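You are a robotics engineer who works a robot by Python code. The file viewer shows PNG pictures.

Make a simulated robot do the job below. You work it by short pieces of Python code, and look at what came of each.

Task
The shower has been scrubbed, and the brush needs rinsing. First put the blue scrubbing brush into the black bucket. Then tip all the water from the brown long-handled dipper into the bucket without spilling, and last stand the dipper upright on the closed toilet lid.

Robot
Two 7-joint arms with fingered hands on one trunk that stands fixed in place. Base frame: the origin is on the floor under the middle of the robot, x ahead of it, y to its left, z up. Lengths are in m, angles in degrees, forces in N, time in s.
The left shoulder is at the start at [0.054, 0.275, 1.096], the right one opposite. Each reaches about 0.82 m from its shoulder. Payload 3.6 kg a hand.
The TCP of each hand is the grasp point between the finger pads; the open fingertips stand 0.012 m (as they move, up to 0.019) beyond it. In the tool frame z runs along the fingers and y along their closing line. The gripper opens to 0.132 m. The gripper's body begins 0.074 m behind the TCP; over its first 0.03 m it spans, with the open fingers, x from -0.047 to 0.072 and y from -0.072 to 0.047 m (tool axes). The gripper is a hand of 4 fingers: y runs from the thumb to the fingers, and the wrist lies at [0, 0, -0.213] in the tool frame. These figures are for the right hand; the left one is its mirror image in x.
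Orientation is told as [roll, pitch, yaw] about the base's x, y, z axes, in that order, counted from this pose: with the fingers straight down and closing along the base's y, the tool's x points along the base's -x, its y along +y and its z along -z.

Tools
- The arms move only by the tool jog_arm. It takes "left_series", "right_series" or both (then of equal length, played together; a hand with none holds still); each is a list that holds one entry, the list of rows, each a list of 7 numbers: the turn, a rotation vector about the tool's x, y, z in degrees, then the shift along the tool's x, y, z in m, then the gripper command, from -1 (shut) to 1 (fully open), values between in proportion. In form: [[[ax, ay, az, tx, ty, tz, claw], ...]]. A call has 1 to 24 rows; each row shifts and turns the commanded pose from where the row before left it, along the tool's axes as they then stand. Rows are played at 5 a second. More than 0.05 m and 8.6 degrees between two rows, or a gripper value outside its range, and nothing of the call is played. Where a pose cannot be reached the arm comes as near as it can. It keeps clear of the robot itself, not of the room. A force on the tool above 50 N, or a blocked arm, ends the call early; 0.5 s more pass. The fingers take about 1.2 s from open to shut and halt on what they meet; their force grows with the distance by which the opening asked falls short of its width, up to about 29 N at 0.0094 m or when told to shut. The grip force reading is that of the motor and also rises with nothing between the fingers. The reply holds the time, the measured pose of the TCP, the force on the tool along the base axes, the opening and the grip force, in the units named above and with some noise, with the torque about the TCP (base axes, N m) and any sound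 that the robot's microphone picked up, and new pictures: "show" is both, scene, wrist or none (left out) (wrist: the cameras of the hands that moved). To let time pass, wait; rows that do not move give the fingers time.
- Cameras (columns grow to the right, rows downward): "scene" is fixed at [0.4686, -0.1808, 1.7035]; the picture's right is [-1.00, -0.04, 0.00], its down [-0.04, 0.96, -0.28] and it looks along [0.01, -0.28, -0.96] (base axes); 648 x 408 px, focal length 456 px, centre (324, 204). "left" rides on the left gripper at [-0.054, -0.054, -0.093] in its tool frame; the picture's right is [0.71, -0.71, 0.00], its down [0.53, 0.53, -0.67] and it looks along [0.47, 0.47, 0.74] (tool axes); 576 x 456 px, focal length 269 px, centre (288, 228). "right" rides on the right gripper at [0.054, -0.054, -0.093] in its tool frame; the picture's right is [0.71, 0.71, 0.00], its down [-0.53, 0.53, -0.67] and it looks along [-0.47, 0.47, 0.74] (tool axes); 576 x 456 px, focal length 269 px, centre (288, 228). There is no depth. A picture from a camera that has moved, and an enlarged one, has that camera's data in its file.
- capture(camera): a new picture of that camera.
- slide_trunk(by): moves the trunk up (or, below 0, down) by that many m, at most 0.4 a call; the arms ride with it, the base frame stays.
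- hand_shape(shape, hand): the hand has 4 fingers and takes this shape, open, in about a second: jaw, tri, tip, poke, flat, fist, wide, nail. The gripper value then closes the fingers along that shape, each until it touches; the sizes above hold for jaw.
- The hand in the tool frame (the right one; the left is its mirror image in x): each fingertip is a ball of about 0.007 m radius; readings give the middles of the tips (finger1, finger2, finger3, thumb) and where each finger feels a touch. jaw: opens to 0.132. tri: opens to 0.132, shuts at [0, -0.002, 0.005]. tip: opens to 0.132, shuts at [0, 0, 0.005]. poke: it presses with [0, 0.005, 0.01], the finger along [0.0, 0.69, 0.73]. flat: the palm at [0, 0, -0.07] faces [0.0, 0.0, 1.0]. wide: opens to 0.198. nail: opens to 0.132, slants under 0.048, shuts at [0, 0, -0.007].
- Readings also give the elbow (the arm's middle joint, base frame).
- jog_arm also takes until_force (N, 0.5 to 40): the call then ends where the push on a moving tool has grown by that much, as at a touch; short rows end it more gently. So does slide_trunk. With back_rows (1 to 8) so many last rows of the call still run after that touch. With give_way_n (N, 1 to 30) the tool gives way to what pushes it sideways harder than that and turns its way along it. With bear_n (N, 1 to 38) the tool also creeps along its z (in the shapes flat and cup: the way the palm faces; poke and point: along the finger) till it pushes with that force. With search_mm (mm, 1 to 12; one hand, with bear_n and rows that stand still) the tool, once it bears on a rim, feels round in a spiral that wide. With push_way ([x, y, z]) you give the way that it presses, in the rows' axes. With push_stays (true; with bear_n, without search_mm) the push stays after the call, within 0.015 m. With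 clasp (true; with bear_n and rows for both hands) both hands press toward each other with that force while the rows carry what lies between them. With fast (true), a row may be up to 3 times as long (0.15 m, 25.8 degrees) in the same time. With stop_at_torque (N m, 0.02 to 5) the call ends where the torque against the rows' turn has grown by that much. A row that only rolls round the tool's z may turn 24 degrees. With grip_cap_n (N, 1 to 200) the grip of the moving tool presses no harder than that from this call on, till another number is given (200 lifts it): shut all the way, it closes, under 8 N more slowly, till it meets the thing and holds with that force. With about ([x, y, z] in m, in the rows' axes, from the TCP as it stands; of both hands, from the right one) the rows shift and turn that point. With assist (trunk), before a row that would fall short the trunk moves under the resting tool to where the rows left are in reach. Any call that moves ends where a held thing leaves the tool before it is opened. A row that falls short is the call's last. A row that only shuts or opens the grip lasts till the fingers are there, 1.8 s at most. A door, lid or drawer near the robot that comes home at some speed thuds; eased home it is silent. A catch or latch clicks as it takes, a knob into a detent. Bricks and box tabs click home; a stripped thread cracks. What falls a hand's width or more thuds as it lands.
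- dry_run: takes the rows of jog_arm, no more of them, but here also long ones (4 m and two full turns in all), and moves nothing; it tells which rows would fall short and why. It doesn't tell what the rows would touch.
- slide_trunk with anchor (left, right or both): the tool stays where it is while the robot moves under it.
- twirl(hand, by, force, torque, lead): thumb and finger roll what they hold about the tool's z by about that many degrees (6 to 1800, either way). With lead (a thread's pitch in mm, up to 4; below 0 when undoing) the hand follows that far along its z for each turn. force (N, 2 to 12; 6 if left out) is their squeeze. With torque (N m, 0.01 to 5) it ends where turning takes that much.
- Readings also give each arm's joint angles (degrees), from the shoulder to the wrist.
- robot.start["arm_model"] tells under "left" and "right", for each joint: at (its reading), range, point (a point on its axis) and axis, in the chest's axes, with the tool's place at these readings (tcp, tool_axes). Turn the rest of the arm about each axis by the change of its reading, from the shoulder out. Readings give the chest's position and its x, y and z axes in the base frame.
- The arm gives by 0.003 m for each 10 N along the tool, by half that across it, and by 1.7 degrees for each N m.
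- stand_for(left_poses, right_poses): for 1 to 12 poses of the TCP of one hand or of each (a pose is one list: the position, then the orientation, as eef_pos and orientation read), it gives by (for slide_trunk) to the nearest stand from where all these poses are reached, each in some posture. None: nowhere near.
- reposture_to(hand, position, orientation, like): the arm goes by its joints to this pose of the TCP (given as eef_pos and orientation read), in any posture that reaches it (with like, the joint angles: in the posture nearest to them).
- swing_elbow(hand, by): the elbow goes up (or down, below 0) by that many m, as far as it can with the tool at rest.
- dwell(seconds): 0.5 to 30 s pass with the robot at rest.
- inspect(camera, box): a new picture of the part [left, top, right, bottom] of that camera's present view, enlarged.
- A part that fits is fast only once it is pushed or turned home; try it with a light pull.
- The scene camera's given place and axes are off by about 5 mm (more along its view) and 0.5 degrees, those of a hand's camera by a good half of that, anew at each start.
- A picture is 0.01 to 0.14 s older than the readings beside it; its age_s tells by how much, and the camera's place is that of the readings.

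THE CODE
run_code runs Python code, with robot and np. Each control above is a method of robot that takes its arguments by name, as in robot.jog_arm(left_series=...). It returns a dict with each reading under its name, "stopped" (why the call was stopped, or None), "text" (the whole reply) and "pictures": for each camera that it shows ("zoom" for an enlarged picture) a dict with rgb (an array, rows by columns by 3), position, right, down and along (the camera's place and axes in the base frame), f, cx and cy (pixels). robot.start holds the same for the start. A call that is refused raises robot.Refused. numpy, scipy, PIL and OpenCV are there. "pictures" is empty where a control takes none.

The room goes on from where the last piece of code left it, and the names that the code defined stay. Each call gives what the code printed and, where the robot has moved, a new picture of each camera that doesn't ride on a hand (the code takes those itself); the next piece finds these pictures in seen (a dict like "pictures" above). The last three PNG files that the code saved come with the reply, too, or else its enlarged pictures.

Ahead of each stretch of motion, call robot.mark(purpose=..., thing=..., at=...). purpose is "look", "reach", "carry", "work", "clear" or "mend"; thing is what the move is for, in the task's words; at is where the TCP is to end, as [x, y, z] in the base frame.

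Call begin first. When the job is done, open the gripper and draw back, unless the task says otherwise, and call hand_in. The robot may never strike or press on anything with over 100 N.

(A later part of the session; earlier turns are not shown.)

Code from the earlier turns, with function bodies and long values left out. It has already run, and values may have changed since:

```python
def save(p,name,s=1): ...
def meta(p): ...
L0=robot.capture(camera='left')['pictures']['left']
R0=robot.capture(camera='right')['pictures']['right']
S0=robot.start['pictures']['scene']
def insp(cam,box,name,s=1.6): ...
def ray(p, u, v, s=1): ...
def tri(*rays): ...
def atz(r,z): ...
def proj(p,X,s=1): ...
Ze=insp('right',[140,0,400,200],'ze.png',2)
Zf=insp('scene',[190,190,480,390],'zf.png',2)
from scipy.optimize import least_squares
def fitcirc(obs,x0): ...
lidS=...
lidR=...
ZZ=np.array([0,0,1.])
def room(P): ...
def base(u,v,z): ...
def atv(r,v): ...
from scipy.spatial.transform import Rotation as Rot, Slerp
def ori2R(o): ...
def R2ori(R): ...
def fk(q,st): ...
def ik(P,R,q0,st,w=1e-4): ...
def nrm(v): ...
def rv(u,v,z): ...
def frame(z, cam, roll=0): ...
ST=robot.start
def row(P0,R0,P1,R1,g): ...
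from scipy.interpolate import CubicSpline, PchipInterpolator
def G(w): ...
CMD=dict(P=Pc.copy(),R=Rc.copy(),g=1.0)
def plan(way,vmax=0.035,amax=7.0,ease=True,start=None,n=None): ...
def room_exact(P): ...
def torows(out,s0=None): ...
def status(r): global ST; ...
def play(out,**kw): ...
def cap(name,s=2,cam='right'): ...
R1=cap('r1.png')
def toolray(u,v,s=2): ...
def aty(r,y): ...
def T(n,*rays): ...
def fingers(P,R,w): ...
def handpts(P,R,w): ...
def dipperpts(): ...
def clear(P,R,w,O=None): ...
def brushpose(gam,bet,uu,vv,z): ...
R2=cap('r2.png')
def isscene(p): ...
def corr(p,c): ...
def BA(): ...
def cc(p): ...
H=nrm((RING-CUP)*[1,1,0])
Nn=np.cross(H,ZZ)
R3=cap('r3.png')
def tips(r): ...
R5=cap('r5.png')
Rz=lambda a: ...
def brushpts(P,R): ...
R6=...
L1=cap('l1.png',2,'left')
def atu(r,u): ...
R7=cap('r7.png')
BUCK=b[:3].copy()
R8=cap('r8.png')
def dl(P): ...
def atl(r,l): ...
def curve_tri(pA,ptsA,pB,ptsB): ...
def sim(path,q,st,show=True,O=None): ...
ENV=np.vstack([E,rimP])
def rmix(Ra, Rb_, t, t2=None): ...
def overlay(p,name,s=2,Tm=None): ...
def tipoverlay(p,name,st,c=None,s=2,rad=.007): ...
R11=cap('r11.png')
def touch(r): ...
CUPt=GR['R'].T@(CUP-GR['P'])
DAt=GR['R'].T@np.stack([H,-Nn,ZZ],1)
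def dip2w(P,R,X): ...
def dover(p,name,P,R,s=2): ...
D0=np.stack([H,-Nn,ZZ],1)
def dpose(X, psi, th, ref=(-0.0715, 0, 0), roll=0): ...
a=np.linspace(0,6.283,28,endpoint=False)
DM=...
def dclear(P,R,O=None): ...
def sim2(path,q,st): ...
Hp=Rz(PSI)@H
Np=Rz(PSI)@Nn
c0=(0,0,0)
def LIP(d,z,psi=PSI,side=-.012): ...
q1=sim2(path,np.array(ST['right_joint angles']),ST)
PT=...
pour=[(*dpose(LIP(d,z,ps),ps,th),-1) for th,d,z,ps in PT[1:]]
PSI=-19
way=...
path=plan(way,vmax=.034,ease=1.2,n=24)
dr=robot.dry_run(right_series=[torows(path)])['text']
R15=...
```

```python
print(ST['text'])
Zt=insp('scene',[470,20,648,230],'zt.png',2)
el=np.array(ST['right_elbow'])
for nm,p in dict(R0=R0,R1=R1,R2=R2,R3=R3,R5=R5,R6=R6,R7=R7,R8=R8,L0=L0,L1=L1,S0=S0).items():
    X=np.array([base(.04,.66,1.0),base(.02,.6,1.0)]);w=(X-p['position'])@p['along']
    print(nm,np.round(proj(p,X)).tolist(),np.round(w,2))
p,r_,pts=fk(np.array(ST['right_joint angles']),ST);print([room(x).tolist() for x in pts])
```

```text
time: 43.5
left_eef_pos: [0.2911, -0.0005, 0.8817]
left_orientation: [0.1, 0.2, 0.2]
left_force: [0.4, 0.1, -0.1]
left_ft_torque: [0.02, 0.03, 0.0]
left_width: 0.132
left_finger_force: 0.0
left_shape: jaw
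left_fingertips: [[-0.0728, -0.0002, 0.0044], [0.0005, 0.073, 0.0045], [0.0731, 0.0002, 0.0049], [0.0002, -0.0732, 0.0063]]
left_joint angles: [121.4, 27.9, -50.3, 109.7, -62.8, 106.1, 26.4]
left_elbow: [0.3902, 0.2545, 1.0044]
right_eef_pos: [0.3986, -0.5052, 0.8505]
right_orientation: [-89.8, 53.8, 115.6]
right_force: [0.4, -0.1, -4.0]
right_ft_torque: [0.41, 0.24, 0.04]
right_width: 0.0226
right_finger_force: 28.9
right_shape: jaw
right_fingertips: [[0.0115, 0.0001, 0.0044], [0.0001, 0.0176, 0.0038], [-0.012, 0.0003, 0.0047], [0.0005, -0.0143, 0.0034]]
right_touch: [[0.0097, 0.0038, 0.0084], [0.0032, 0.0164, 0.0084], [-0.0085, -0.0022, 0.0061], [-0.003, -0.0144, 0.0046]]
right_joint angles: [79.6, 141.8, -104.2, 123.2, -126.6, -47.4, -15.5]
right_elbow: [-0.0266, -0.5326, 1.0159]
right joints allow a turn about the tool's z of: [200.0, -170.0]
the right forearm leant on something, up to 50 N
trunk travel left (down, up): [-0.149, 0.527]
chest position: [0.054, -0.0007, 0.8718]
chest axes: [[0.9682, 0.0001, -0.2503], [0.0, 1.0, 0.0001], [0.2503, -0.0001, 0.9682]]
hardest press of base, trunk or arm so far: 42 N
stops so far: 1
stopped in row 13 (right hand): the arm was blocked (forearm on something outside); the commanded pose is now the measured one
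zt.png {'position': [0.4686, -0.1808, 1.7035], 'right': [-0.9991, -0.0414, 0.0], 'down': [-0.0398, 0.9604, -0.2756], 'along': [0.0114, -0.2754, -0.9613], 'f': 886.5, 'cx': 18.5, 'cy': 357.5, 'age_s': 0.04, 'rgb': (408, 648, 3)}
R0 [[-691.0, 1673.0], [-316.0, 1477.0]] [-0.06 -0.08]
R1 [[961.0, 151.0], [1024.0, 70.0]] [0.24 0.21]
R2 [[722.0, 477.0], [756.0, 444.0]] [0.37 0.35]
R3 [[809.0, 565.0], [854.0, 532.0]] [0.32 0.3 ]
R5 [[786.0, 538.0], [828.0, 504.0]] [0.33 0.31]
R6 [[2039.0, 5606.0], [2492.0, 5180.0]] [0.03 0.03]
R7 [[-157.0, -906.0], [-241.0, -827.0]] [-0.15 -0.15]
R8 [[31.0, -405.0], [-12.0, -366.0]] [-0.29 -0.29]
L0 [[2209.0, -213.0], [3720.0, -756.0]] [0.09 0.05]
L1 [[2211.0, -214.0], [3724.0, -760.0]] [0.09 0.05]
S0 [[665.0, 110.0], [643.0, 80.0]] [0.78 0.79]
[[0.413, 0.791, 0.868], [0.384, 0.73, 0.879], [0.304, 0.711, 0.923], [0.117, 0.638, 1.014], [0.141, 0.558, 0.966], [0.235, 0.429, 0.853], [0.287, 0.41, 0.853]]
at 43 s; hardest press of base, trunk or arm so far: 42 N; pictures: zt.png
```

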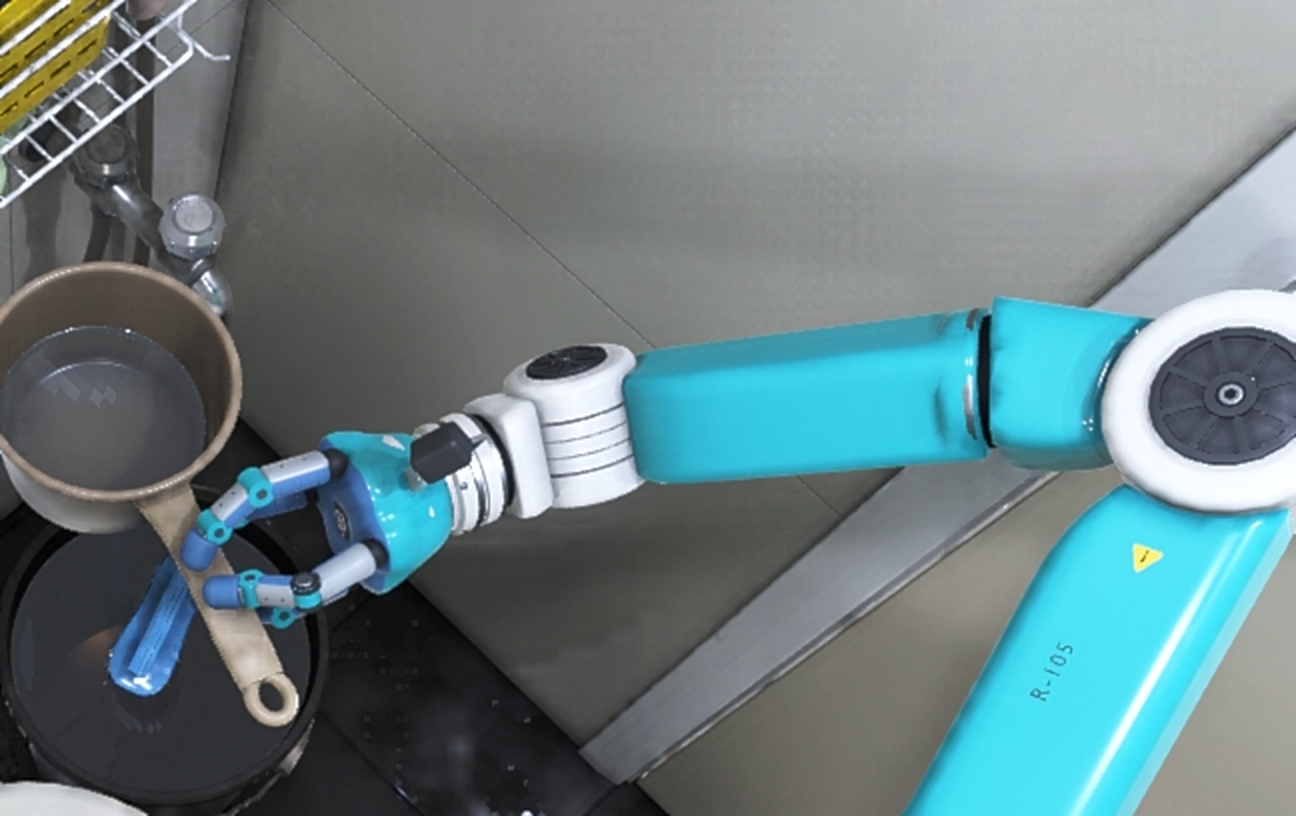

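```python
Zu=insp('scene',[590,60,648,150],'zu.png',2)
def nullspace(P,R,q,st,n=14,step=8):
    out=[]
    for sg in(1,-1):
        qq=q.copy()
        for i in range(n):
            J=np.zeros((6,7));p0,r0,_=fk(qq,st)
            for k in range(7):
                d=qq.copy();d[k]+=.01;p1,r1,_=fk(d,st);J[:,k]=np.r_[p1-p0,Rot.from_matrix(r1@r0.T).as_rotvec()]/.01
            nv=np.linalg.svd(J)[2][-1]
            if i==0: dz=fk(qq+nv,st)[2][3][2]-fk(qq,st)[2][3][2];nv=nv*np.sign(dz)*sg
            else: nv=nv*np.sign(nv@last)
            last=nv
            qq,e,a,pts=ik(P,R,qq+nv*step,st)
            if e>.003: break
            out.append((sg*(i+1),np.round(qq).astype(int).tolist(),room(pts[3]).tolist()))
    return sorted(out)
qn=np.array(ST['right_joint angles']);Pn,Rn,_=fk(qn,ST)
for x in nullspace(Pn,Rn,qn,ST,n=10,step=12): print(x)
```

```text
zu.png {'position': [0.4686, -0.1808, 1.7035], 'right': [-0.9991, -0.0414, 0.0], 'down': [-0.0398, 0.9604, -0.2756], 'along': [0.0114, -0.2754, -0.9613], 'f': 2068.5, 'cx': -820.8, 'cy': 652.8, 'age_s': 0.04, 'rgb': (408, 648, 3)}
(-10, [105, 147, -116, 123, -149, -37, 2], [0.088, 0.66, 0.947])
(-9, [105, 147, -116, 123, -149, -37, 2], [0.088, 0.66, 0.947])
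(-8, [105, 147, -116, 123, -149, -37, 2], [0.088, 0.66, 0.947])
(-7, [105, 147, -116, 123, -149, -37, 2], [0.088, 0.66, 0.947])
(-6, [105, 147, -116, 123, -149, -37, 2], [0.088, 0.66, 0.947])
(-5, [105, 147, -116, 123, -149, -37, 2], [0.088, 0.66, 0.947])
(-4, [105, 147, -116, 123, -149, -37, 2], [0.088, 0.66, 0.948])
(-3, [102, 146, -115, 123, -145, -38, -1], [0.091, 0.657, 0.958])
(-2, [95, 144, -112, 123, -138, -41, -7], [0.098, 0.651, 0.977])
(-1, [88, 143, -108, 123, -132, -44, -11], [0.107, 0.645, 0.996])
(1, [71, 141, -100, 123, -122, -51, -19], [0.129, 0.631, 1.031])
(2, [63, 140, -95, 123, -117, -55, -22], [0.143, 0.623, 1.047])
(3, [54, 140, -90, 123, -113, -60, -24], [0.158, 0.615, 1.061])
(4, [45, 140, -85, 123, -110, -64, -26], [0.174, 0.607, 1.073])
(5, [36, 141, -80, 123, -106, -69, -28], [0.192, 0.598, 1.084])
(6, [27, 142, -75, 123, -103, -73, -29], [0.212, 0.588, 1.093])
(7, [18, 144, -70, 123, -99, -79, -30], [0.234, 0.578, 1.101])
(8, [9, 146, -66, 123, -96, -84, -31], [0.258, 0.568, 1.106])
(9, [3, 147, -64, 123, -94, -88, -31], [0.275, 0.561, 1.107])
(10, [3, 147, -64, 123, -94, -88, -31], [0.276, 0.561, 1.107])
at 43 s; hardest press of base, trunk or arm so far: 42 N; pictures: zu.png
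```

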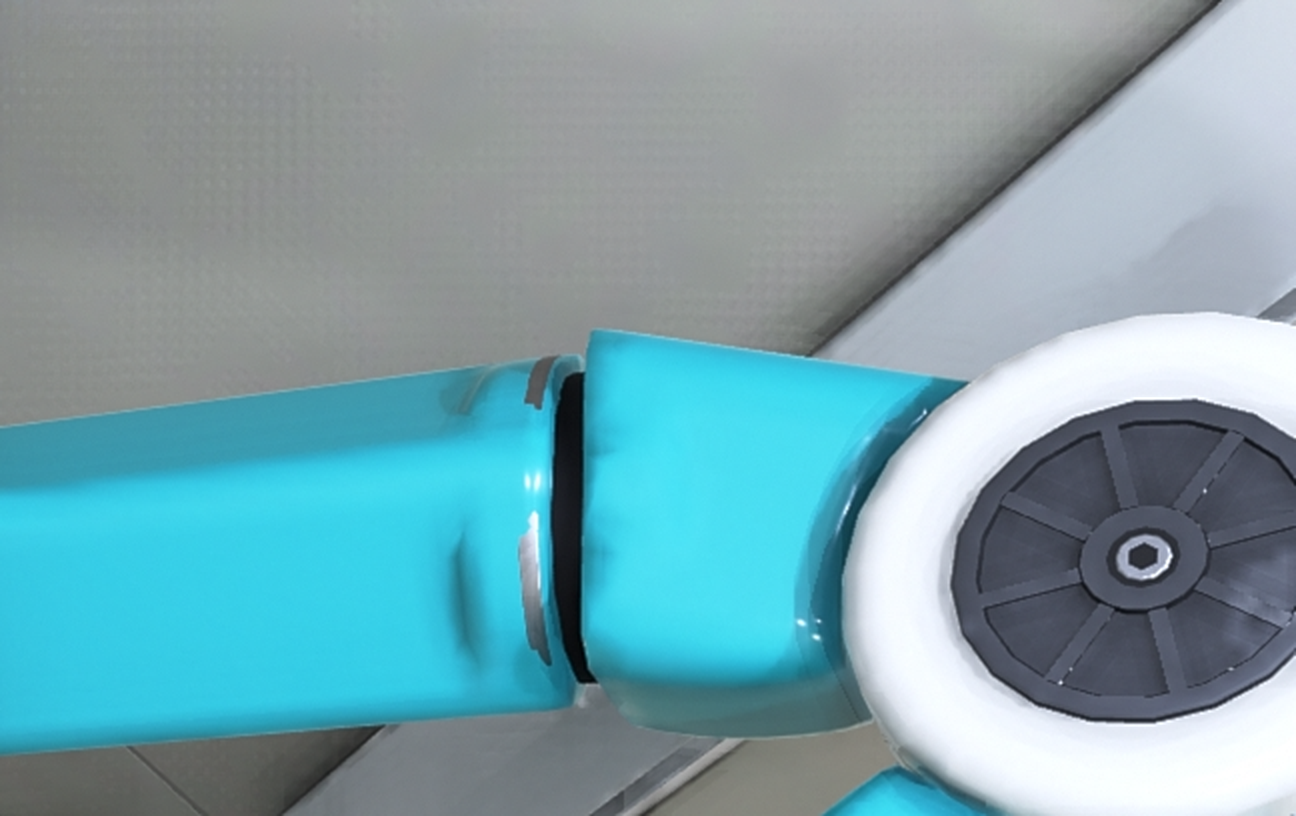

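```python
qs=np.array([45,140,-85,123,-110,-64,-26.])
PSI=-15
way=[(*dpose(base(.372,.262,.775),-11,0,c0),-1),(*dpose(base(.356,.30,.66),-14,0,c0),-1),(*dpose(LIP(.012,.515,PSI),PSI,0),-1)]
path=plan(way,vmax=.028,ease=1.2);print(len(path))
q1=sim2(path,qs,ST)
PT=[(0,.012,.515,-15),(15,.018,.475,-15),(30,.022,.445,-15),(45,.026,.425,-16),(60,.03,.405,-19),(75,.036,.39,-23),(90,.045,.38,-28),(105,.055,.378,-32)]
pour=[(*dpose(LIP(d,z,ps),ps,th),-1) for th,d,z,ps in PT[1:]]
print('pour');q2=sim2(pour,q1,ST)
print('back')
LC=base(.62,.455,.44+.087)
for psi in(-10,-25):
  s0=dict(P=pour[-1][0],R=pour[-1][1],g=-1)
  back=plan([(*dpose(base(.37,.32,.52),-28,60,c0),-1),(*dpose(base(.47,.38,.585),(psi-25)/2,15,c0),-1),(*dpose(LC+ZZ*.04,psi,0,c0),-1),(*dpose(LC,psi,0,c0),-1)],start=s0)
  print(psi);sim2(back[1::2],q2,ST)
```

```text
16
[0.434 0.357 0.844] cup [0.396 0.243 0.845] [  45  139  -86  123 -110  -64  -27] el [0.172 0.603 1.069] wr [0.233 0.429 0.845] e 0.0 cupenv 0.028 handenv 0.144 low 0.757
[0.43  0.359 0.836] cup [0.393 0.245 0.837] [  45  138  -87  123 -110  -65  -29] el [0.172 0.599 1.066] wr [0.23  0.432 0.837] e 0.0 cupenv 0.029 handenv 0.145 low 0.749
[0.426 0.362 0.824] cup [0.388 0.248 0.825] [  45  137  -89  123 -110  -66  -31] el [0.171 0.593 1.061] wr [0.226 0.436 0.824] e 0.0 cupenv 0.035 handenv 0.146 low 0.737
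[0.42  0.366 0.806] cup [0.381 0.253 0.807] [  44  135  -92  123 -109  -68  -35] el [0.17  0.585 1.053] wr [0.221 0.442 0.806] e 0.0 cupenv 0.039 handenv 0.15 low 0.72
[0.414 0.372 0.782] cup [0.374 0.259 0.784] [  43  132  -95  123 -109  -70  -40] el [0.169 0.572 1.041] wr [0.215 0.45  0.783] e 0.0 cupenv 0.042 handenv 0.158 low 0.697
[0.409 0.381 0.753] cup [0.368 0.268 0.755] [  42  127  -99  123 -108  -73  -45] el [0.168 0.556 1.023] wr [0.212 0.46  0.753] e 0.0 cupenv 0.051 handenv 0.171 low 0.668
[0.405 0.391 0.719] cup [0.362 0.279 0.721] [  41  122 -102  122 -107  -76  -52] el [0.169 0.537 0.999] wr [0.209 0.474 0.719] e 0.0 cupenv 0.06 handenv 0.187 low 0.634
[0.403 0.403 0.683] cup [0.358 0.292 0.685] [  39  115 -105  120 -106  -79  -58] el [0.171 0.518 0.969] wr [0.208 0.489 0.683] e 0.0 cupenv 0.062 handenv 0.198 low 0.598
[0.402 0.414 0.647] cup [0.356 0.304 0.649] [  37  108 -107  118 -104  -82  -63] el [0.175 0.502 0.935] wr [0.208 0.503 0.647] e 0.0 cupenv 0.079 handenv 0.178 low 0.562
[0.402 0.425 0.613] cup [0.356 0.314 0.615] [  35  101 -107  114 -103  -85  -67] el [0.179 0.492 0.9  ] wr [0.209 0.514 0.613] e 0.0 cupenv 0.105 handenv 0.147 low 0.528
[0.403 0.434 0.583] cup [0.356 0.324 0.585] [  33   95 -108  110 -102  -87  -69] el [0.183 0.486 0.869] wr [0.21  0.524 0.584] e 0.0 cupenv 0.095 handenv 0.12 low 0.498
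[0.403 0.442 0.559] cup [0.356 0.332 0.561] [  32   91 -108  107 -101  -89  -71] el [0.187 0.485 0.844] wr [0.211 0.532 0.559] e 0.0 cupenv 0.078 handenv 0.099 low 0.474
[0.404 0.448 0.541] cup [0.357 0.338 0.543] [  30   87 -108  104 -101  -90  -72] el [0.191 0.485 0.825] wr [0.212 0.539 0.541] e 0.0 cupenv 0.065 handenv 0.082 low 0.456
[0.405 0.452 0.528] cup [0.357 0.342 0.53 ] [  30   85 -108  102 -100  -90  -72] el [0.193 0.486 0.811] wr [0.213 0.543 0.528] e 0.0 cupenv 0.058 handenv 0.071 low 0.443
[0.406 0.455 0.519] cup [0.358 0.345 0.521] [  29   83 -107  101 -100  -91  -73] el [0.195 0.487 0.802] wr [0.213 0.546 0.52 ] e 0.0 cupenv 0.054 handenv 0.064 low 0.434
[0.406 0.457 0.513] cup [0.358 0.347 0.515] [  29   82 -107  100 -100  -91  -73] el [0.196 0.488 0.796] wr [0.214 0.548 0.513] e 0.0 cupenv 0.052 handenv 0.059 low 0.428
pour
[0.406 0.457 0.523] cup [0.36  0.35  0.494] [  30   83 -108  102 -100  -91  -58] el [0.195 0.486 0.805] wr [0.214 0.548 0.523] e 0.0 cupenv 0.037 handenv 0.07 low 0.397
[0.4   0.443 0.539] cup [0.358 0.347 0.481] [  31   87 -109  103 -100  -90  -41] el [0.192 0.484 0.824] wr [0.208 0.535 0.539] e 0.0 cupenv 0.029 handenv 0.09 low 0.381
[0.391 0.419 0.559] cup [0.356 0.34  0.476] [  33   91 -109  103 -100  -90  -22] el [0.189 0.483 0.847] wr [0.201 0.514 0.559] e 0.0 cupenv 0.028 handenv 0.107 low 0.38
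[0.382 0.385 0.57 ] cup [0.355 0.329 0.467] [  34   93 -108  101  -97  -89   -2] el [0.188 0.483 0.859] wr [0.196 0.49  0.57 ] e 0.0 cupenv 0.026 handenv 0.121 low 0.38
[0.368 0.348 0.574] cup [0.353 0.318 0.459] [  35   94 -107   97  -93  -88   17] el [0.189 0.482 0.863] wr [0.19  0.465 0.574] e 0.0 cupenv 0.027 handenv 0.136 low 0.385
[0.35  0.313 0.571] cup [0.352 0.309 0.451] [  35   93 -106   93  -87  -87   36] el [0.19  0.481 0.858] wr [0.183 0.446 0.571] e 0.0 cupenv 0.03 handenv 0.109 low 0.38
[0.326 0.283 0.563] cup [0.349 0.301 0.447] [  34   91 -105   86  -83  -87   56] el [0.192 0.481 0.846] wr [0.169 0.427 0.563] e 0.0 cupenv 0.035 handenv 0.091 low 0.378
back
-10
[0.337 0.295 0.578] cup [0.35  0.303 0.459] [  35   94 -105   91  -84  -87   46] el [0.189 0.482 0.863] wr [0.178 0.437 0.577] e 0.0 cupenv 0.035 handenv 0.098 low 0.388
[0.35  0.31  0.593] cup [0.351 0.305 0.474] [  36   97 -105   98  -86  -86   34] el [0.186 0.485 0.879] wr [0.189 0.45  0.592] e 0.0 cupenv 0.036 handenv 0.113 low 0.402
[0.367 0.33  0.609] cup [0.356 0.309 0.491] [  37  100 -105  105  -87  -85   19] el [0.183 0.488 0.895] wr [0.204 0.467 0.607] e 0.0 cupenv 0.038 handenv 0.135 low 0.421
[0.39  0.355 0.621] cup [0.363 0.315 0.511] [  37  102 -105  113  -87  -84    2] el [0.182 0.49  0.906] wr [0.225 0.489 0.62 ] e 0.0 cupenv 0.039 handenv 0.157 low 0.429
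[0.419 0.385 0.623] cup [0.379 0.324 0.527] [  38  101 -105  119  -88  -83  -19] el [0.183 0.489 0.902] wr [0.249 0.513 0.621] e 0.0 cupenv 0.035 handenv 0.145 low 0.437
[0.453 0.421 0.621] cup [0.405 0.34  0.547] [  38   98 -105  124  -89  -83  -40] el [0.188 0.484 0.887] wr [0.275 0.539 0.617] e 0.0 cupenv 0.033 handenv 0.135 low 0.449
[0.491 0.459 0.617] cup [0.44  0.362 0.569] [  39   94 -104  129  -89  -81  -63] el [0.196 0.477 0.867] wr [0.307 0.566 0.615] e 0.0 cupenv 0.041 handenv 0.131 low 0.47
[0.536 0.495 0.612] cup [0.486 0.389 0.587] [  41   88 -103  133  -86  -78  -84] el [0.213 0.468 0.837] wr [0.346 0.592 0.612] e 0.0 cupenv 0.056 handenv 0.129 low 0.491
[0.599 0.535 0.6  ] cup [0.553 0.425 0.586] [  44   76 -102  133  -80  -77 -101] el [0.251 0.46  0.783] wr [0.404 0.622 0.599] e 0.0 cupenv 0.058 handenv 0.117 low 0.493
[0.645 0.561 0.582] cup [0.603 0.449 0.577] [  46   66 -100  129  -75  -76 -112] el [0.289 0.46  0.744] wr [0.447 0.641 0.582] e 0.0 cupenv 0.053 handenv 0.099 low 0.488
[0.658 0.569 0.563] cup [0.62  0.455 0.565] [  46   62 -101  125  -76  -75 -114] el [0.303 0.464 0.729] wr [0.459 0.643 0.563] e 0.0 cupenv 0.043 handenv 0.08 low 0.478
[0.658 0.569 0.525] cup [0.62  0.455 0.527] [  45   58 -101  117  -78  -75 -110] el [0.311 0.474 0.708] wr [0.459 0.643 0.525] e 0.0 cupenv 0.005 handenv 0.042 low 0.44
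-25
[0.336 0.296 0.578] cup [0.348 0.303 0.459] [  35   94 -105   91  -85  -87   46] el [0.189 0.482 0.863] wr [0.177 0.438 0.577] e 0.0 cupenv 0.036 handenv 0.099 low 0.388
[0.348 0.311 0.594] cup [0.35  0.305 0.474] [  36   97 -105   98  -86  -86   34] el [0.186 0.485 0.88 ] wr [0.188 0.451 0.592] e 0.0 cupenv 0.037 handenv 0.114 low 0.402
[0.366 0.331 0.609] cup [0.354 0.309 0.492] [  36  100 -105  105  -87  -85   19] el [0.183 0.488 0.896] wr [0.203 0.468 0.607] e 0.0 cupenv 0.039 handenv 0.136 low 0.422
[0.39  0.356 0.621] cup [0.363 0.315 0.511] [  37  102 -105  113  -87  -84    2] el [0.182 0.491 0.906] wr [0.224 0.49  0.62 ] e 0.0 cupenv 0.039 handenv 0.157 low 0.429
[0.421 0.386 0.623] cup [0.379 0.325 0.528] [  38  101 -105  120  -87  -83  -20] el [0.184 0.488 0.902] wr [0.253 0.517 0.622] e 0.0 cupenv 0.036 handenv 0.145 low 0.437
[0.46  0.421 0.621] cup [0.406 0.342 0.548] [  39   97 -104  127  -85  -83  -45] el [0.191 0.481 0.883] wr [0.29  0.549 0.619] e 0.0 cupenv 0.034 handenv 0.134 low 0.45
[0.506 0.458 0.617] cup [0.444 0.365 0.571] [  41   91 -104  132  -81  -83  -72] el [0.206 0.472 0.851] wr [0.334 0.582 0.616] e 0.0 cupenv 0.042 handenv 0.132 low 0.472
[0.558 0.491 0.611] cup [0.493 0.393 0.587] [  43   81 -102  135  -75  -85  -95] el [0.235 0.462 0.806] wr [0.384 0.614 0.611] e 0.0 cupenv 0.057 handenv 0.129 low 0.492
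[0.626 0.526 0.599] cup [0.56  0.427 0.585] [  46   66  -99  133  -67  -88 -112] el [0.29  0.459 0.746] wr [0.452 0.649 0.599] e 0.0 cupenv 0.058 handenv 0.116 low 0.493
[0.673 0.549 0.582] cup [0.606 0.449 0.577] [  48   56  -97  127  -63  -89 -121] el [0.335 0.469 0.707] wr [0.499 0.672 0.582] e 0.0 cupenv 0.053 handenv 0.099 low 0.488
[0.686 0.555 0.563] cup [0.62  0.455 0.565] [  48   51  -98  123  -63  -90 -123] el [0.35  0.477 0.692] wr [0.513 0.678 0.563] e 0.0 cupenv 0.043 handenv 0.08 low 0.478
[0.686 0.555 0.525] cup [0.62  0.455 0.527] [  46   48  -99  114  -65  -89 -118] el [0.354 0.489 0.676] wr [0.513 0.678 0.525] e 0.0 cupenv 0.005 handenv 0.042 low 0.44
at 43 s; hardest press of base, trunk or arm so far: 42 N; pictures: none, as the robot has not moved
```

```python
robot.mark(purpose='mend',thing='elbow away from the door wall while holding the dipper',at=[float(x) for x in CMD['P']])
r=robot.swing_elbow(hand='right',by=0.065);status(r);touch(r)
```

```text
t 45.2 stopped None room [0.436 0.357 0.851] err mm [-1.1  1.1  0.5] deg [-0.1 -0.2  0.3]
 F [0.7, 0.0, -5.0] T [0.42, 0.2, 0.02] w 0.0226 grip 29.0 q [42.5, 140.3, -83.5, 123.3, -108.6, -65.1, -26.9] elbow [0.179 0.608 1.075]
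  ['trunk travel left (down, up): [-0.149, 0.527]', 'chest position: [0.0528, -0.001, 0.8717]', 'hardest press of base, trunk or arm so far: 42 N', 'stops so far: 1']
[[0.0115, 0.0001, 0.0044], [0.0001, 0.0176, 0.0038], [-0.012, 0.0003, 0.0047], [0.0005, -0.0143, 0.0034]] ['right_touch: [[0.0094, 0.0031, 0.0084], [0.0029, 0.0159, 0.0085], [-0.0094, -0.0022, 0.006], [-0.0029, -0.0143, 0.0037]]']
at 45 s; hardest press of base, trunk or arm so far: 42 N; pictures: scene
```

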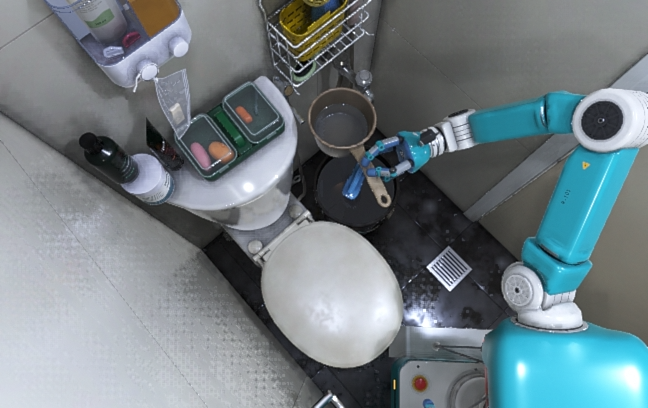

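```python
way=[(*dpose(base(.374,.264,.775),-12,0,c0),-1),(*dpose(base(.358,.302,.66),-15,0,c0),-1),(*dpose(LIP(.012,.515,PSI),PSI,0),-1)]
path=plan(way,vmax=.026,ease=1.2);print(len(path),min(dclear(p,r) for p,r,g in path))
dr=robot.dry_run(right_series=[torows(path)])['text'];print(dr)
if dr.startswith('every row'):
    robot.mark(purpose='carry',thing='brown long-handled dipper to the bucket',at=[float(x) for x in path[-1][0]])
    r=play(path);touch(r);R16=cap('r16.png')
    Zv=insp('scene',[270,120,450,250],'zv.png',2)
```

```text
18 0.028420451623778414
every row is in reach
right fingertips at the last pose, as now bent (base frame): [[0.311, -0.459, 0.522], [0.314, -0.467, 0.502], [0.306, -0.447, 0.503], [0.303, -0.442, 0.522]]
t 49.3 stopped None room [0.406 0.458 0.512] err mm [-1.2  1.  -0.6] deg [-0.3 -0.1 -0.2]
 F [-0.5, 0.8, -4.4] T [0.43, 0.19, 0.01] w 0.0227 grip 29.6 q [28.0, 83.2, -105.7, 101.3, -100.4, -90.3, -73.4] elbow [0.191 0.493 0.799]
  ["right joints allow a turn about the tool's z of: [240.0, -100.0]", 'trunk travel left (down, up): [-0.149, 0.527]', 'chest position: [0.0549, -0.0006, 0.8667]', 'hardest press of base, trunk or arm so far: 42 N', 'stops so far: 1']
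[[0.0115, 0.0001, 0.0044], [0.0001, 0.0176, 0.0038], [-0.012, 0.0003, 0.0047], [0.0005, -0.0143, 0.0034]] ['right_touch: [[0.009, 0.0029, 0.0084], [0.0028, 0.0161, 0.0073], [-0.0102, -0.0021, 0.006], [-0.0029, -0.0146, 0.0041]]']
zv.png {'position': [0.4686, -0.1808, 1.7035], 'right': [-0.9991, -0.0414, 0.0], 'down': [-0.0398, 0.9604, -0.2756], 'along': [0.0114, -0.2754, -0.9613], 'f': 1432.0, 'cx': 211.0, 'cy': 263.6, 'age_s': 0.075, 'rgb': (408, 648, 3)}
at 49 s; hardest press of base, trunk or arm so far: 42 N; pictures: scene, r16.png, zv.png
```

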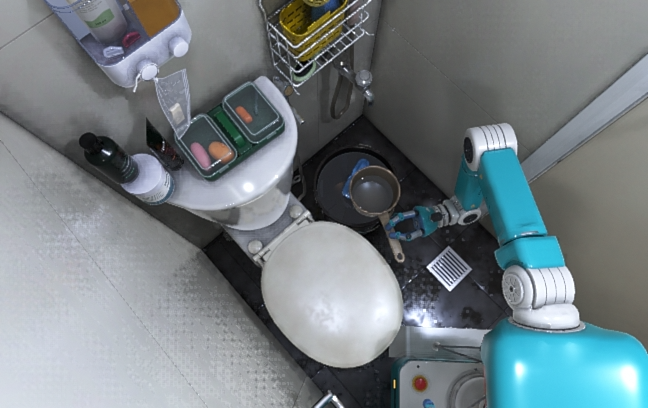

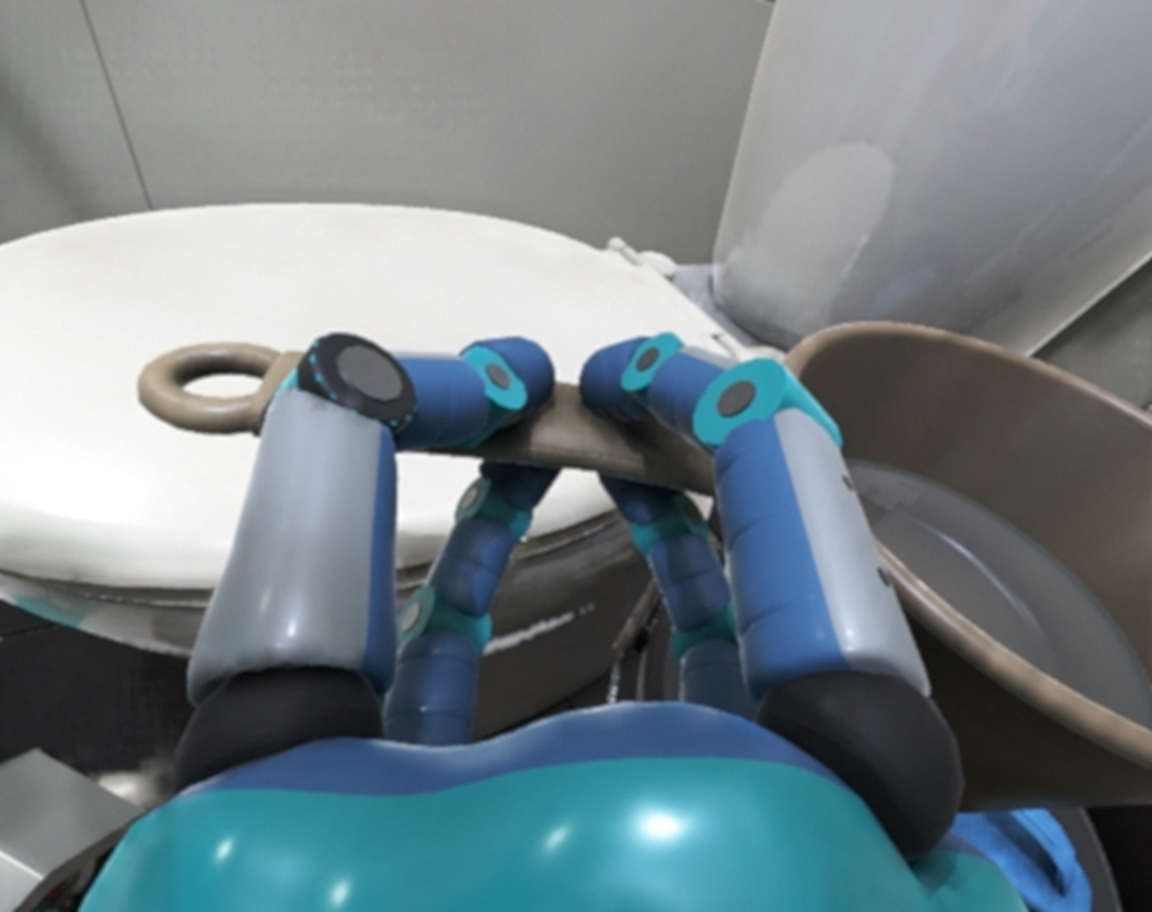

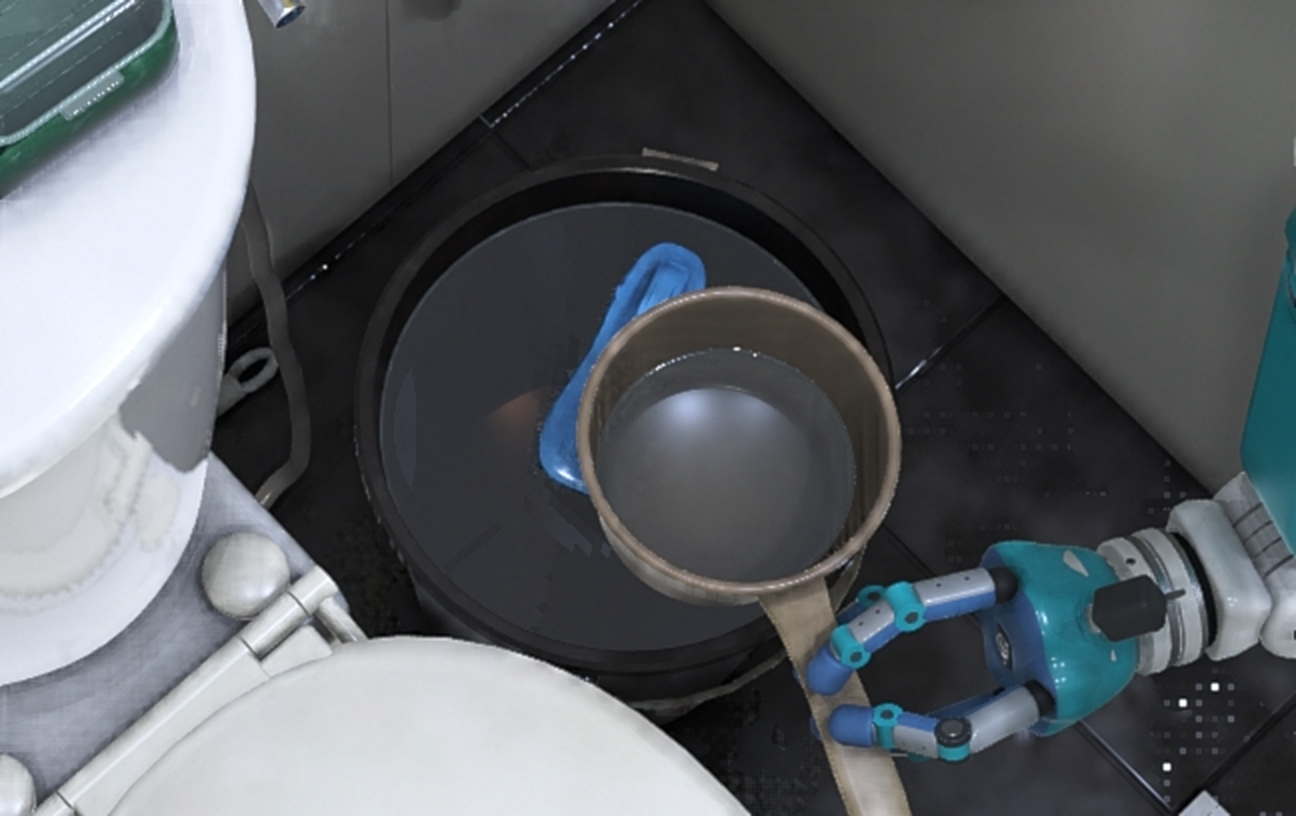

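```python
lidobs=[(cc(Zf),lidS),(cc(Ze),lidR),(cc(R16),[(0,245),(150,210),(300,203),(450,211),(580,245),(680,293),(0,565),(100,582),(200,590),(410,572),(600,518)]),
 (cc(R15),[(225,550),(130,595),(60,665),(22,760),(18,830),(60,900),(420,523)]),(cc(R6),[(120,75),(200,175),(234,300),(225,400),(170,510),(60,620)]),(cc(R11),[(0,700),(70,662),(145,645)])]
def res(x,det=False):
    r=[]
    for p,pts in lidobs:
        rr=[]
        for u,v in pts:
            o,d=ray(p,u,v,2);n=np.array([-x[6],-x[7],1]);t=((np.array([x[0],x[1],x[2]])-o)@n)/(d@n);P=o+t*d-x[:3]
            a_=P[0]*np.cos(x[5])+P[1]*np.sin(x[5]);b_=-P[0]*np.sin(x[5])+P[1]*np.cos(x[5])
            rr.append((np.hypot(a_/x[3],b_/x[4])-1)*.19*min(1,abs(d[2])*1.5))
        r+=rr
        if det: print(np.round(np.array(rr)*1e3))
    return r
f=least_squares(res,[.455,-.295,.42,.176,.21,.78,0,0],loss='soft_l1',f_scale=.003);print(np.round(f.x,4),room(f.x[:3]));res(f.x,True)
LIDF=f.x.copy()
Pm=np.array(ST['right_eef_pos']);Rm=ori2R(ST['right_orientation']);dover(Zv,'zv.png',Pm,Rm)
print('brush',[np.round(atz(ray(cc(Zv),u,v,2),.30),3) for u,v in[(670,245),(565,480)]])
```

```text
[ 0.4544 -0.2939  0.42    0.1771  0.2146  0.751   0.0197  0.0228] [0.625 0.464 0.42 ]
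[  6.  -0. -10.   2.   4.  -8.  -2.   1.  -1.  -3.   1.  -0.  -2.   2.]
[-11.   1.   1.   1.  -1.  -2.   2.   2.  -2.  -3.  -4.  -4.  -7.   1.
   2. -11.]
[ 1. -0. -4. -1. -0.  6.  1.  0.  0. -1.  1.]
[ 1.  8.  5. -1.  2.  3.  4.]
[-7.  2.  3.  0. -5. -2.]
[ 4.  6. -5.]
brush [array([ 0.368, -0.739,  0.3  ]), array([ 0.419, -0.608,  0.3  ])]
at 49 s; hardest press of base, trunk or arm so far: 42 N; pictures: zv.png
```

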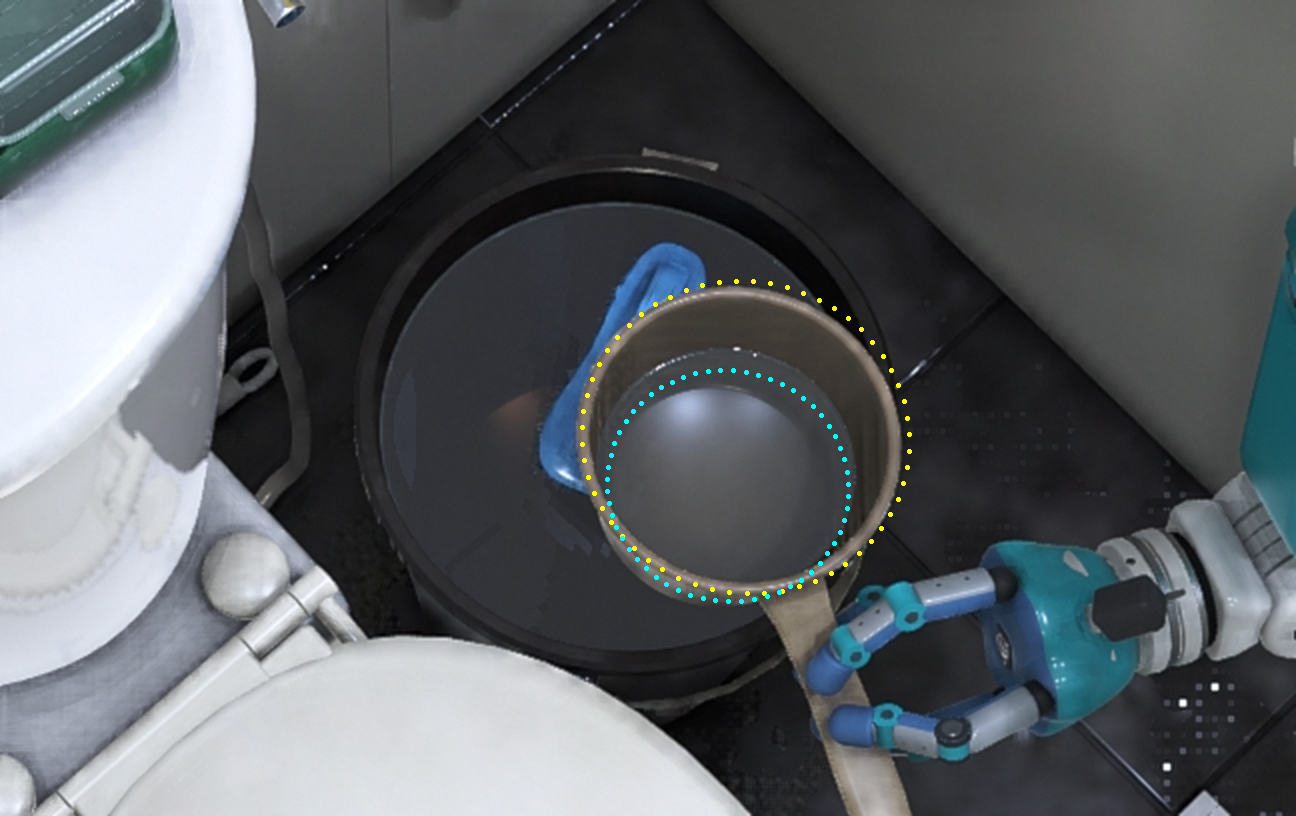

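```python
PT=np.array([(0,.012,.515,-15,-.012),(15,.015,.472,-15,-.02),(30,.018,.437,-15,-.027),(45,.018,.415,-16,-.028),(60,.02,.397,-19,-.028),(75,.025,.383,-23,-.026),(90,.036,.376,-28,-.022),(106,.05,.376,-32,-.018)])
fPT=PchipInterpolator(PT[:,0],PT[:,1:])
def pourpose(th):
    d,z,ps,sd=fPT(th);return (*dpose(LIP(d,z,ps,sd),ps,th),-1.0)
th1=np.cumsum([1.5,3,4.5,5,5,4.5,4,3.3,2.8,2.5]+[2.3]*11)
th2=th1[-1]+np.cumsum([2,2.4,2.6,2.8,3,3.2,3.4,3.6,3.8,4,4,3.8,3,2,1]);th2=np.minimum(th2,106)
print(np.round(th1),np.round(th2))
p1=[pourpose(t) for t in th1];p2=[pourpose(t) for t in th2]
sim2((p1+p2)[::3],np.array(ST['right_joint angles']),ST)
dr=robot.dry_run(right_series=[torows((p1+p2)[1::2])])['text'];print(dr)
if dr.startswith('every row'):
    robot.mark(purpose='work',thing='tip the water from the dipper into the black bucket',at=[float(x) for x in p2[-1][0]])
    r=play(p1,show='both');touch(r)
    save(r['pictures']['right'],'r17.png',2)
    Zw=insp('scene',[290,130,430,240],'zw.png',2)
```

```text
[ 2.  4.  9. 14. 19. 24. 28. 31. 34. 36. 38. 41. 43. 45. 48. 50. 52. 54.
 57. 59. 61.] [ 63.  66.  68.  71.  74.  77.  81.  84.  88.  92.  96. 100. 103. 105.
 106.]
[0.405 0.457 0.513] cup [0.358 0.347 0.512] [  28   83 -106  101 -100  -90  -71] el [0.193 0.488 0.796] wr [0.213 0.549 0.514] e 0.0 cupenv 0.05 handenv 0.06 low 0.424
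[0.398 0.458 0.519] cup [0.352 0.351 0.492] [  28   84 -107  102 -101  -91  -59] el [0.191 0.488 0.802] wr [0.206 0.549 0.519] e 0.0 cupenv 0.045 handenv 0.071 low 0.396
[0.387 0.449 0.528] cup [0.344 0.351 0.475] [  28   86 -107  101 -101  -92  -43] el [0.188 0.488 0.813] wr [0.194 0.541 0.529] e 0.0 cupenv 0.044 handenv 0.089 low 0.376
[0.38  0.436 0.538] cup [0.341 0.346 0.469] [  29   88 -108  101 -101  -92  -32] el [0.186 0.487 0.825] wr [0.188 0.529 0.538] e 0.0 cupenv 0.043 handenv 0.1 low 0.371
[0.375 0.423 0.547] cup [0.339 0.342 0.466] [  30   90 -108  101 -101  -92  -23] el [0.186 0.486 0.835] wr [0.184 0.517 0.547] e 0.0 cupenv 0.043 handenv 0.109 low 0.37
[0.37  0.408 0.554] cup [0.338 0.336 0.463] [  31   92 -108  100 -100  -92  -13] el [0.185 0.486 0.843] wr [0.181 0.505 0.554] e 0.0 cupenv 0.043 handenv 0.118 low 0.371
[0.365 0.392 0.559] cup [0.337 0.331 0.46 ] [  31   93 -107   99  -98  -91   -4] el [0.185 0.485 0.849] wr [0.179 0.494 0.559] e 0.0 cupenv 0.043 handenv 0.125 low 0.372
[0.36  0.376 0.564] cup [0.336 0.326 0.457] [  32   93 -107   98  -97  -91    4] el [0.185 0.485 0.853] wr [0.176 0.483 0.563] e 0.0 cupenv 0.042 handenv 0.132 low 0.373
[0.354 0.356 0.566] cup [0.335 0.32  0.453] [  33   94 -107   96  -95  -90   15] el [0.186 0.485 0.855] wr [0.174 0.47  0.566] e 0.0 cupenv 0.042 handenv 0.14 low 0.375
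[0.345 0.333 0.568] cup [0.336 0.313 0.45 ] [  33   94 -106   93  -91  -89   27] el [0.187 0.484 0.855] wr [0.171 0.456 0.568] e 0.0 cupenv 0.043 handenv 0.125 low 0.379
[0.334 0.307 0.567] cup [0.339 0.307 0.447] [  33   93 -105   90  -87  -88   41] el [0.188 0.483 0.853] wr [0.168 0.442 0.567] e 0.0 cupenv 0.042 handenv 0.105 low 0.376
[0.32  0.286 0.563] cup [0.34  0.302 0.446] [  33   92 -104   86  -85  -88   54] el [0.189 0.483 0.846] wr [0.161 0.428 0.563] e 0.0 cupenv 0.043 handenv 0.094 low 0.376
every row is in reach
right fingertips at the last pose, as now bent (base frame): [[0.371, -0.649, 0.552], [0.37, -0.628, 0.55], [0.37, -0.635, 0.57], [0.37, -0.654, 0.57]]
t 54.0 stopped None room [0.361 0.382 0.563] err mm [-1.5  1.   0.7] deg [-0.1  0.   0.2]
 F [-1.1, -0.1, -1.4] T [-0.01, 0.31, -0.06] w 0.0206 grip 28.6 q [29.5, 93.8, -104.2, 98.5, -98.1, -90.2, 1.8] elbow [0.185 0.491 0.854]
  ["right joints allow a turn about the tool's z of: [170.0, -170.0]", 'trunk travel left (down, up): [-0.144, 0.532]', 'chest position: [0.0549, -0.0005, 0.8667]', 'hardest press of base, trunk or arm so far: 42 N', 'stops so far: 1']
[[0.0119, 0.0, 0.0047], [0.0006, 0.0171, 0.0037], [-0.012, 0.0003, 0.0047], [0.0005, -0.0147, 0.0038]] ['right_touch: [[0.0095, 0.003, 0.009], [0.0039, 0.0138, 0.0086], [-0.01, -0.003, 0.0074], [-0.003, -0.0131, 0.0039]]']
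zw.png {'position': [0.4686, -0.1808, 1.7035], 'right': [-0.9991, -0.0414, 0.0], 'down': [-0.0398, 0.9604, -0.2756], 'along': [0.0114, -0.2754, -0.9613], 'f': 1692.4, 'cx': 190.5, 'cy': 274.5, 'age_s': 0.043, 'rgb': (408, 648, 3)}
at 55 s; hardest press of base, trunk or arm so far: 42 N; pictures: scene, r17.png, zw.png
```

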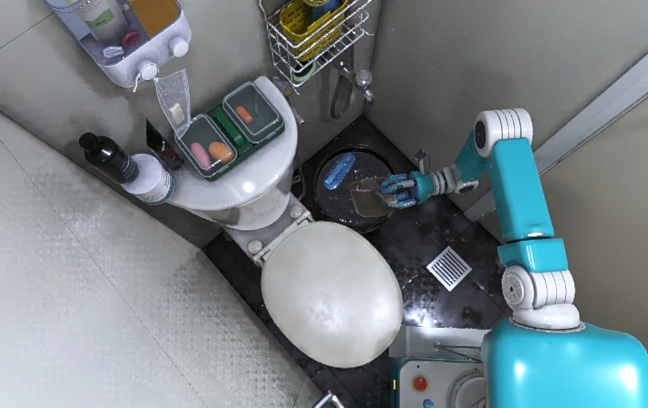

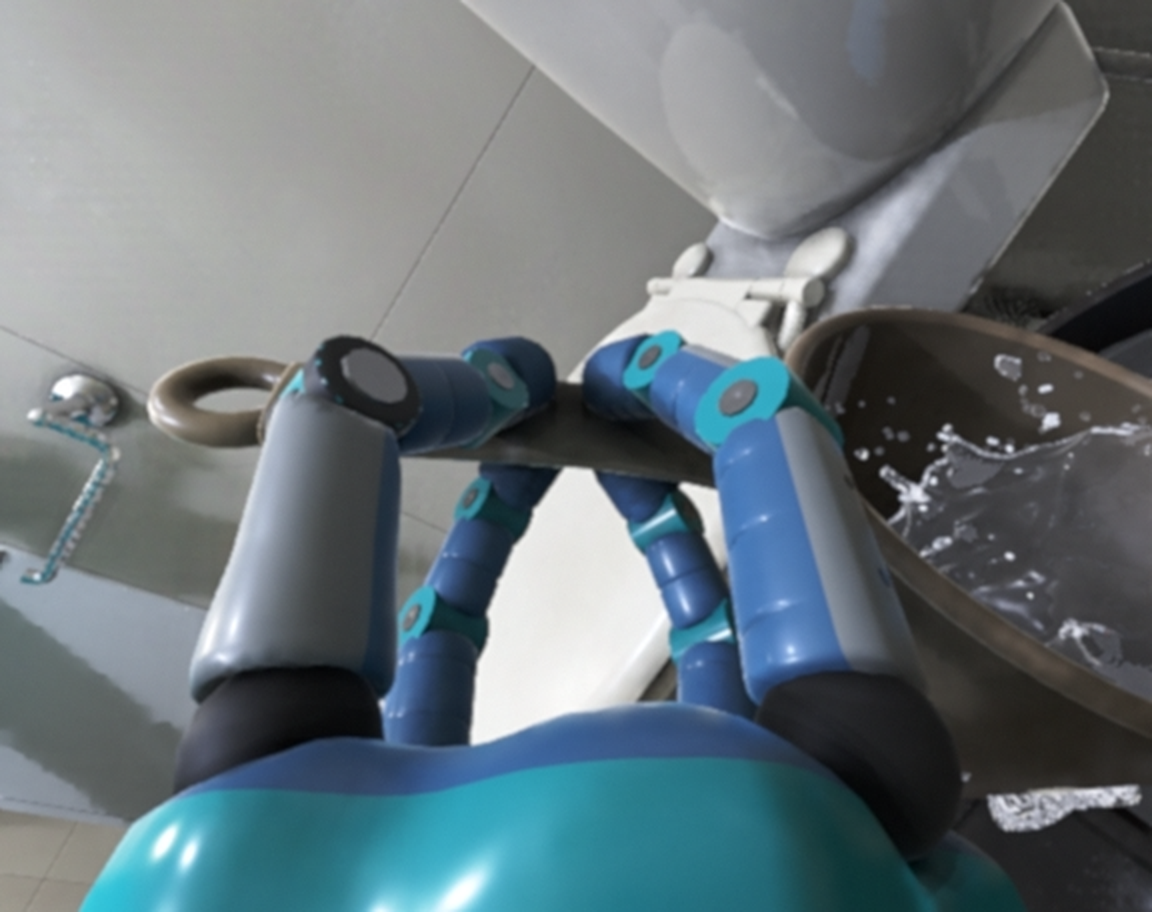

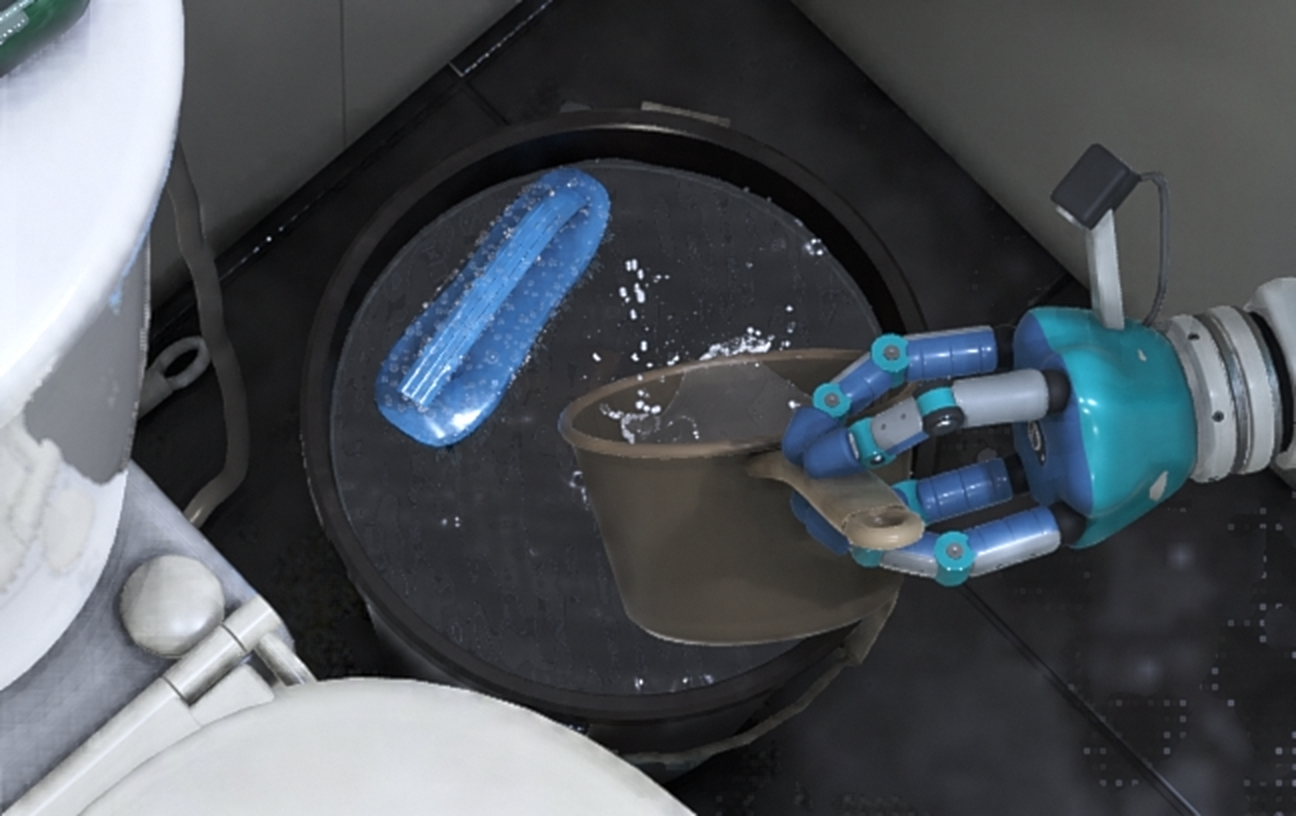

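```python
r=play(p2+[p2[-1]]*8,show='both');touch(r)
save(r['pictures']['right'],'r18.png',2)
Zx=insp('scene',[290,130,430,240],'zx.png',2)
Zy=insp('right',[380,130,576,420],'zy.png',2)
```

```text
t 64.2 stopped None room [0.316 0.283 0.561] err mm [-1.4  1.8  0.1] deg [-0.1  0.   0.1]
 F [-0.4, -0.6, -0.8] T [-0.06, 0.03, 0.01] w 0.0201 grip 28.8 q [31.4, 93.2, -102.6, 86.0, -84.7, -87.2, 58.0] elbow [0.193 0.484 0.842]
  ["right joints allow a turn about the tool's z of: [110.0, -230.0]", 'trunk travel left (down, up): [-0.144, 0.532]', 'chest position: [0.0558, -0.0003, 0.8597]', 'hardest press of base, trunk or arm so far: 42 N', 'stops so far: 1']
[[0.0127, -0.0003, 0.0055], [-0.0001, 0.0151, 0.004], [-0.012, 0.0003, 0.0047], [0.0005, -0.0147, 0.0038]] ['right_mean force: [0.1, 0.06, -0.85]', 'right_touch: [[0.011, 0.0022, 0.0087], [0.0037, 0.0126, 0.0087], [-0.0093, -0.0025, 0.0071], [-0.003, -0.0131, 0.004]]']
zx.png {'position': [0.4686, -0.1808, 1.7035], 'right': [-0.9991, -0.0414, 0.0], 'down': [-0.0398, 0.9604, -0.2756], 'along': [0.0114, -0.2754, -0.9613], 'f': 1692.4, 'cx': 190.5, 'cy': 274.5, 'age_s': 0.039, 'rgb': (408, 648, 3)}
zy.png {'position': [0.2774, -0.7226, 0.5525], 'right': [-0.004, 0.1091, -0.9941], 'down': [-0.706, 0.7036, 0.08], 'along': [0.7082, 0.7021, 0.0742], 'f': 422.8, 'cx': 123.1, 'cy': 154.1, 'age_s': 0.032, 'rgb': (456, 576, 3)}
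at 64 s; hardest press of base, trunk or arm so far: 42 N; pictures: scene, r18.png, zx.png, zy.png
```

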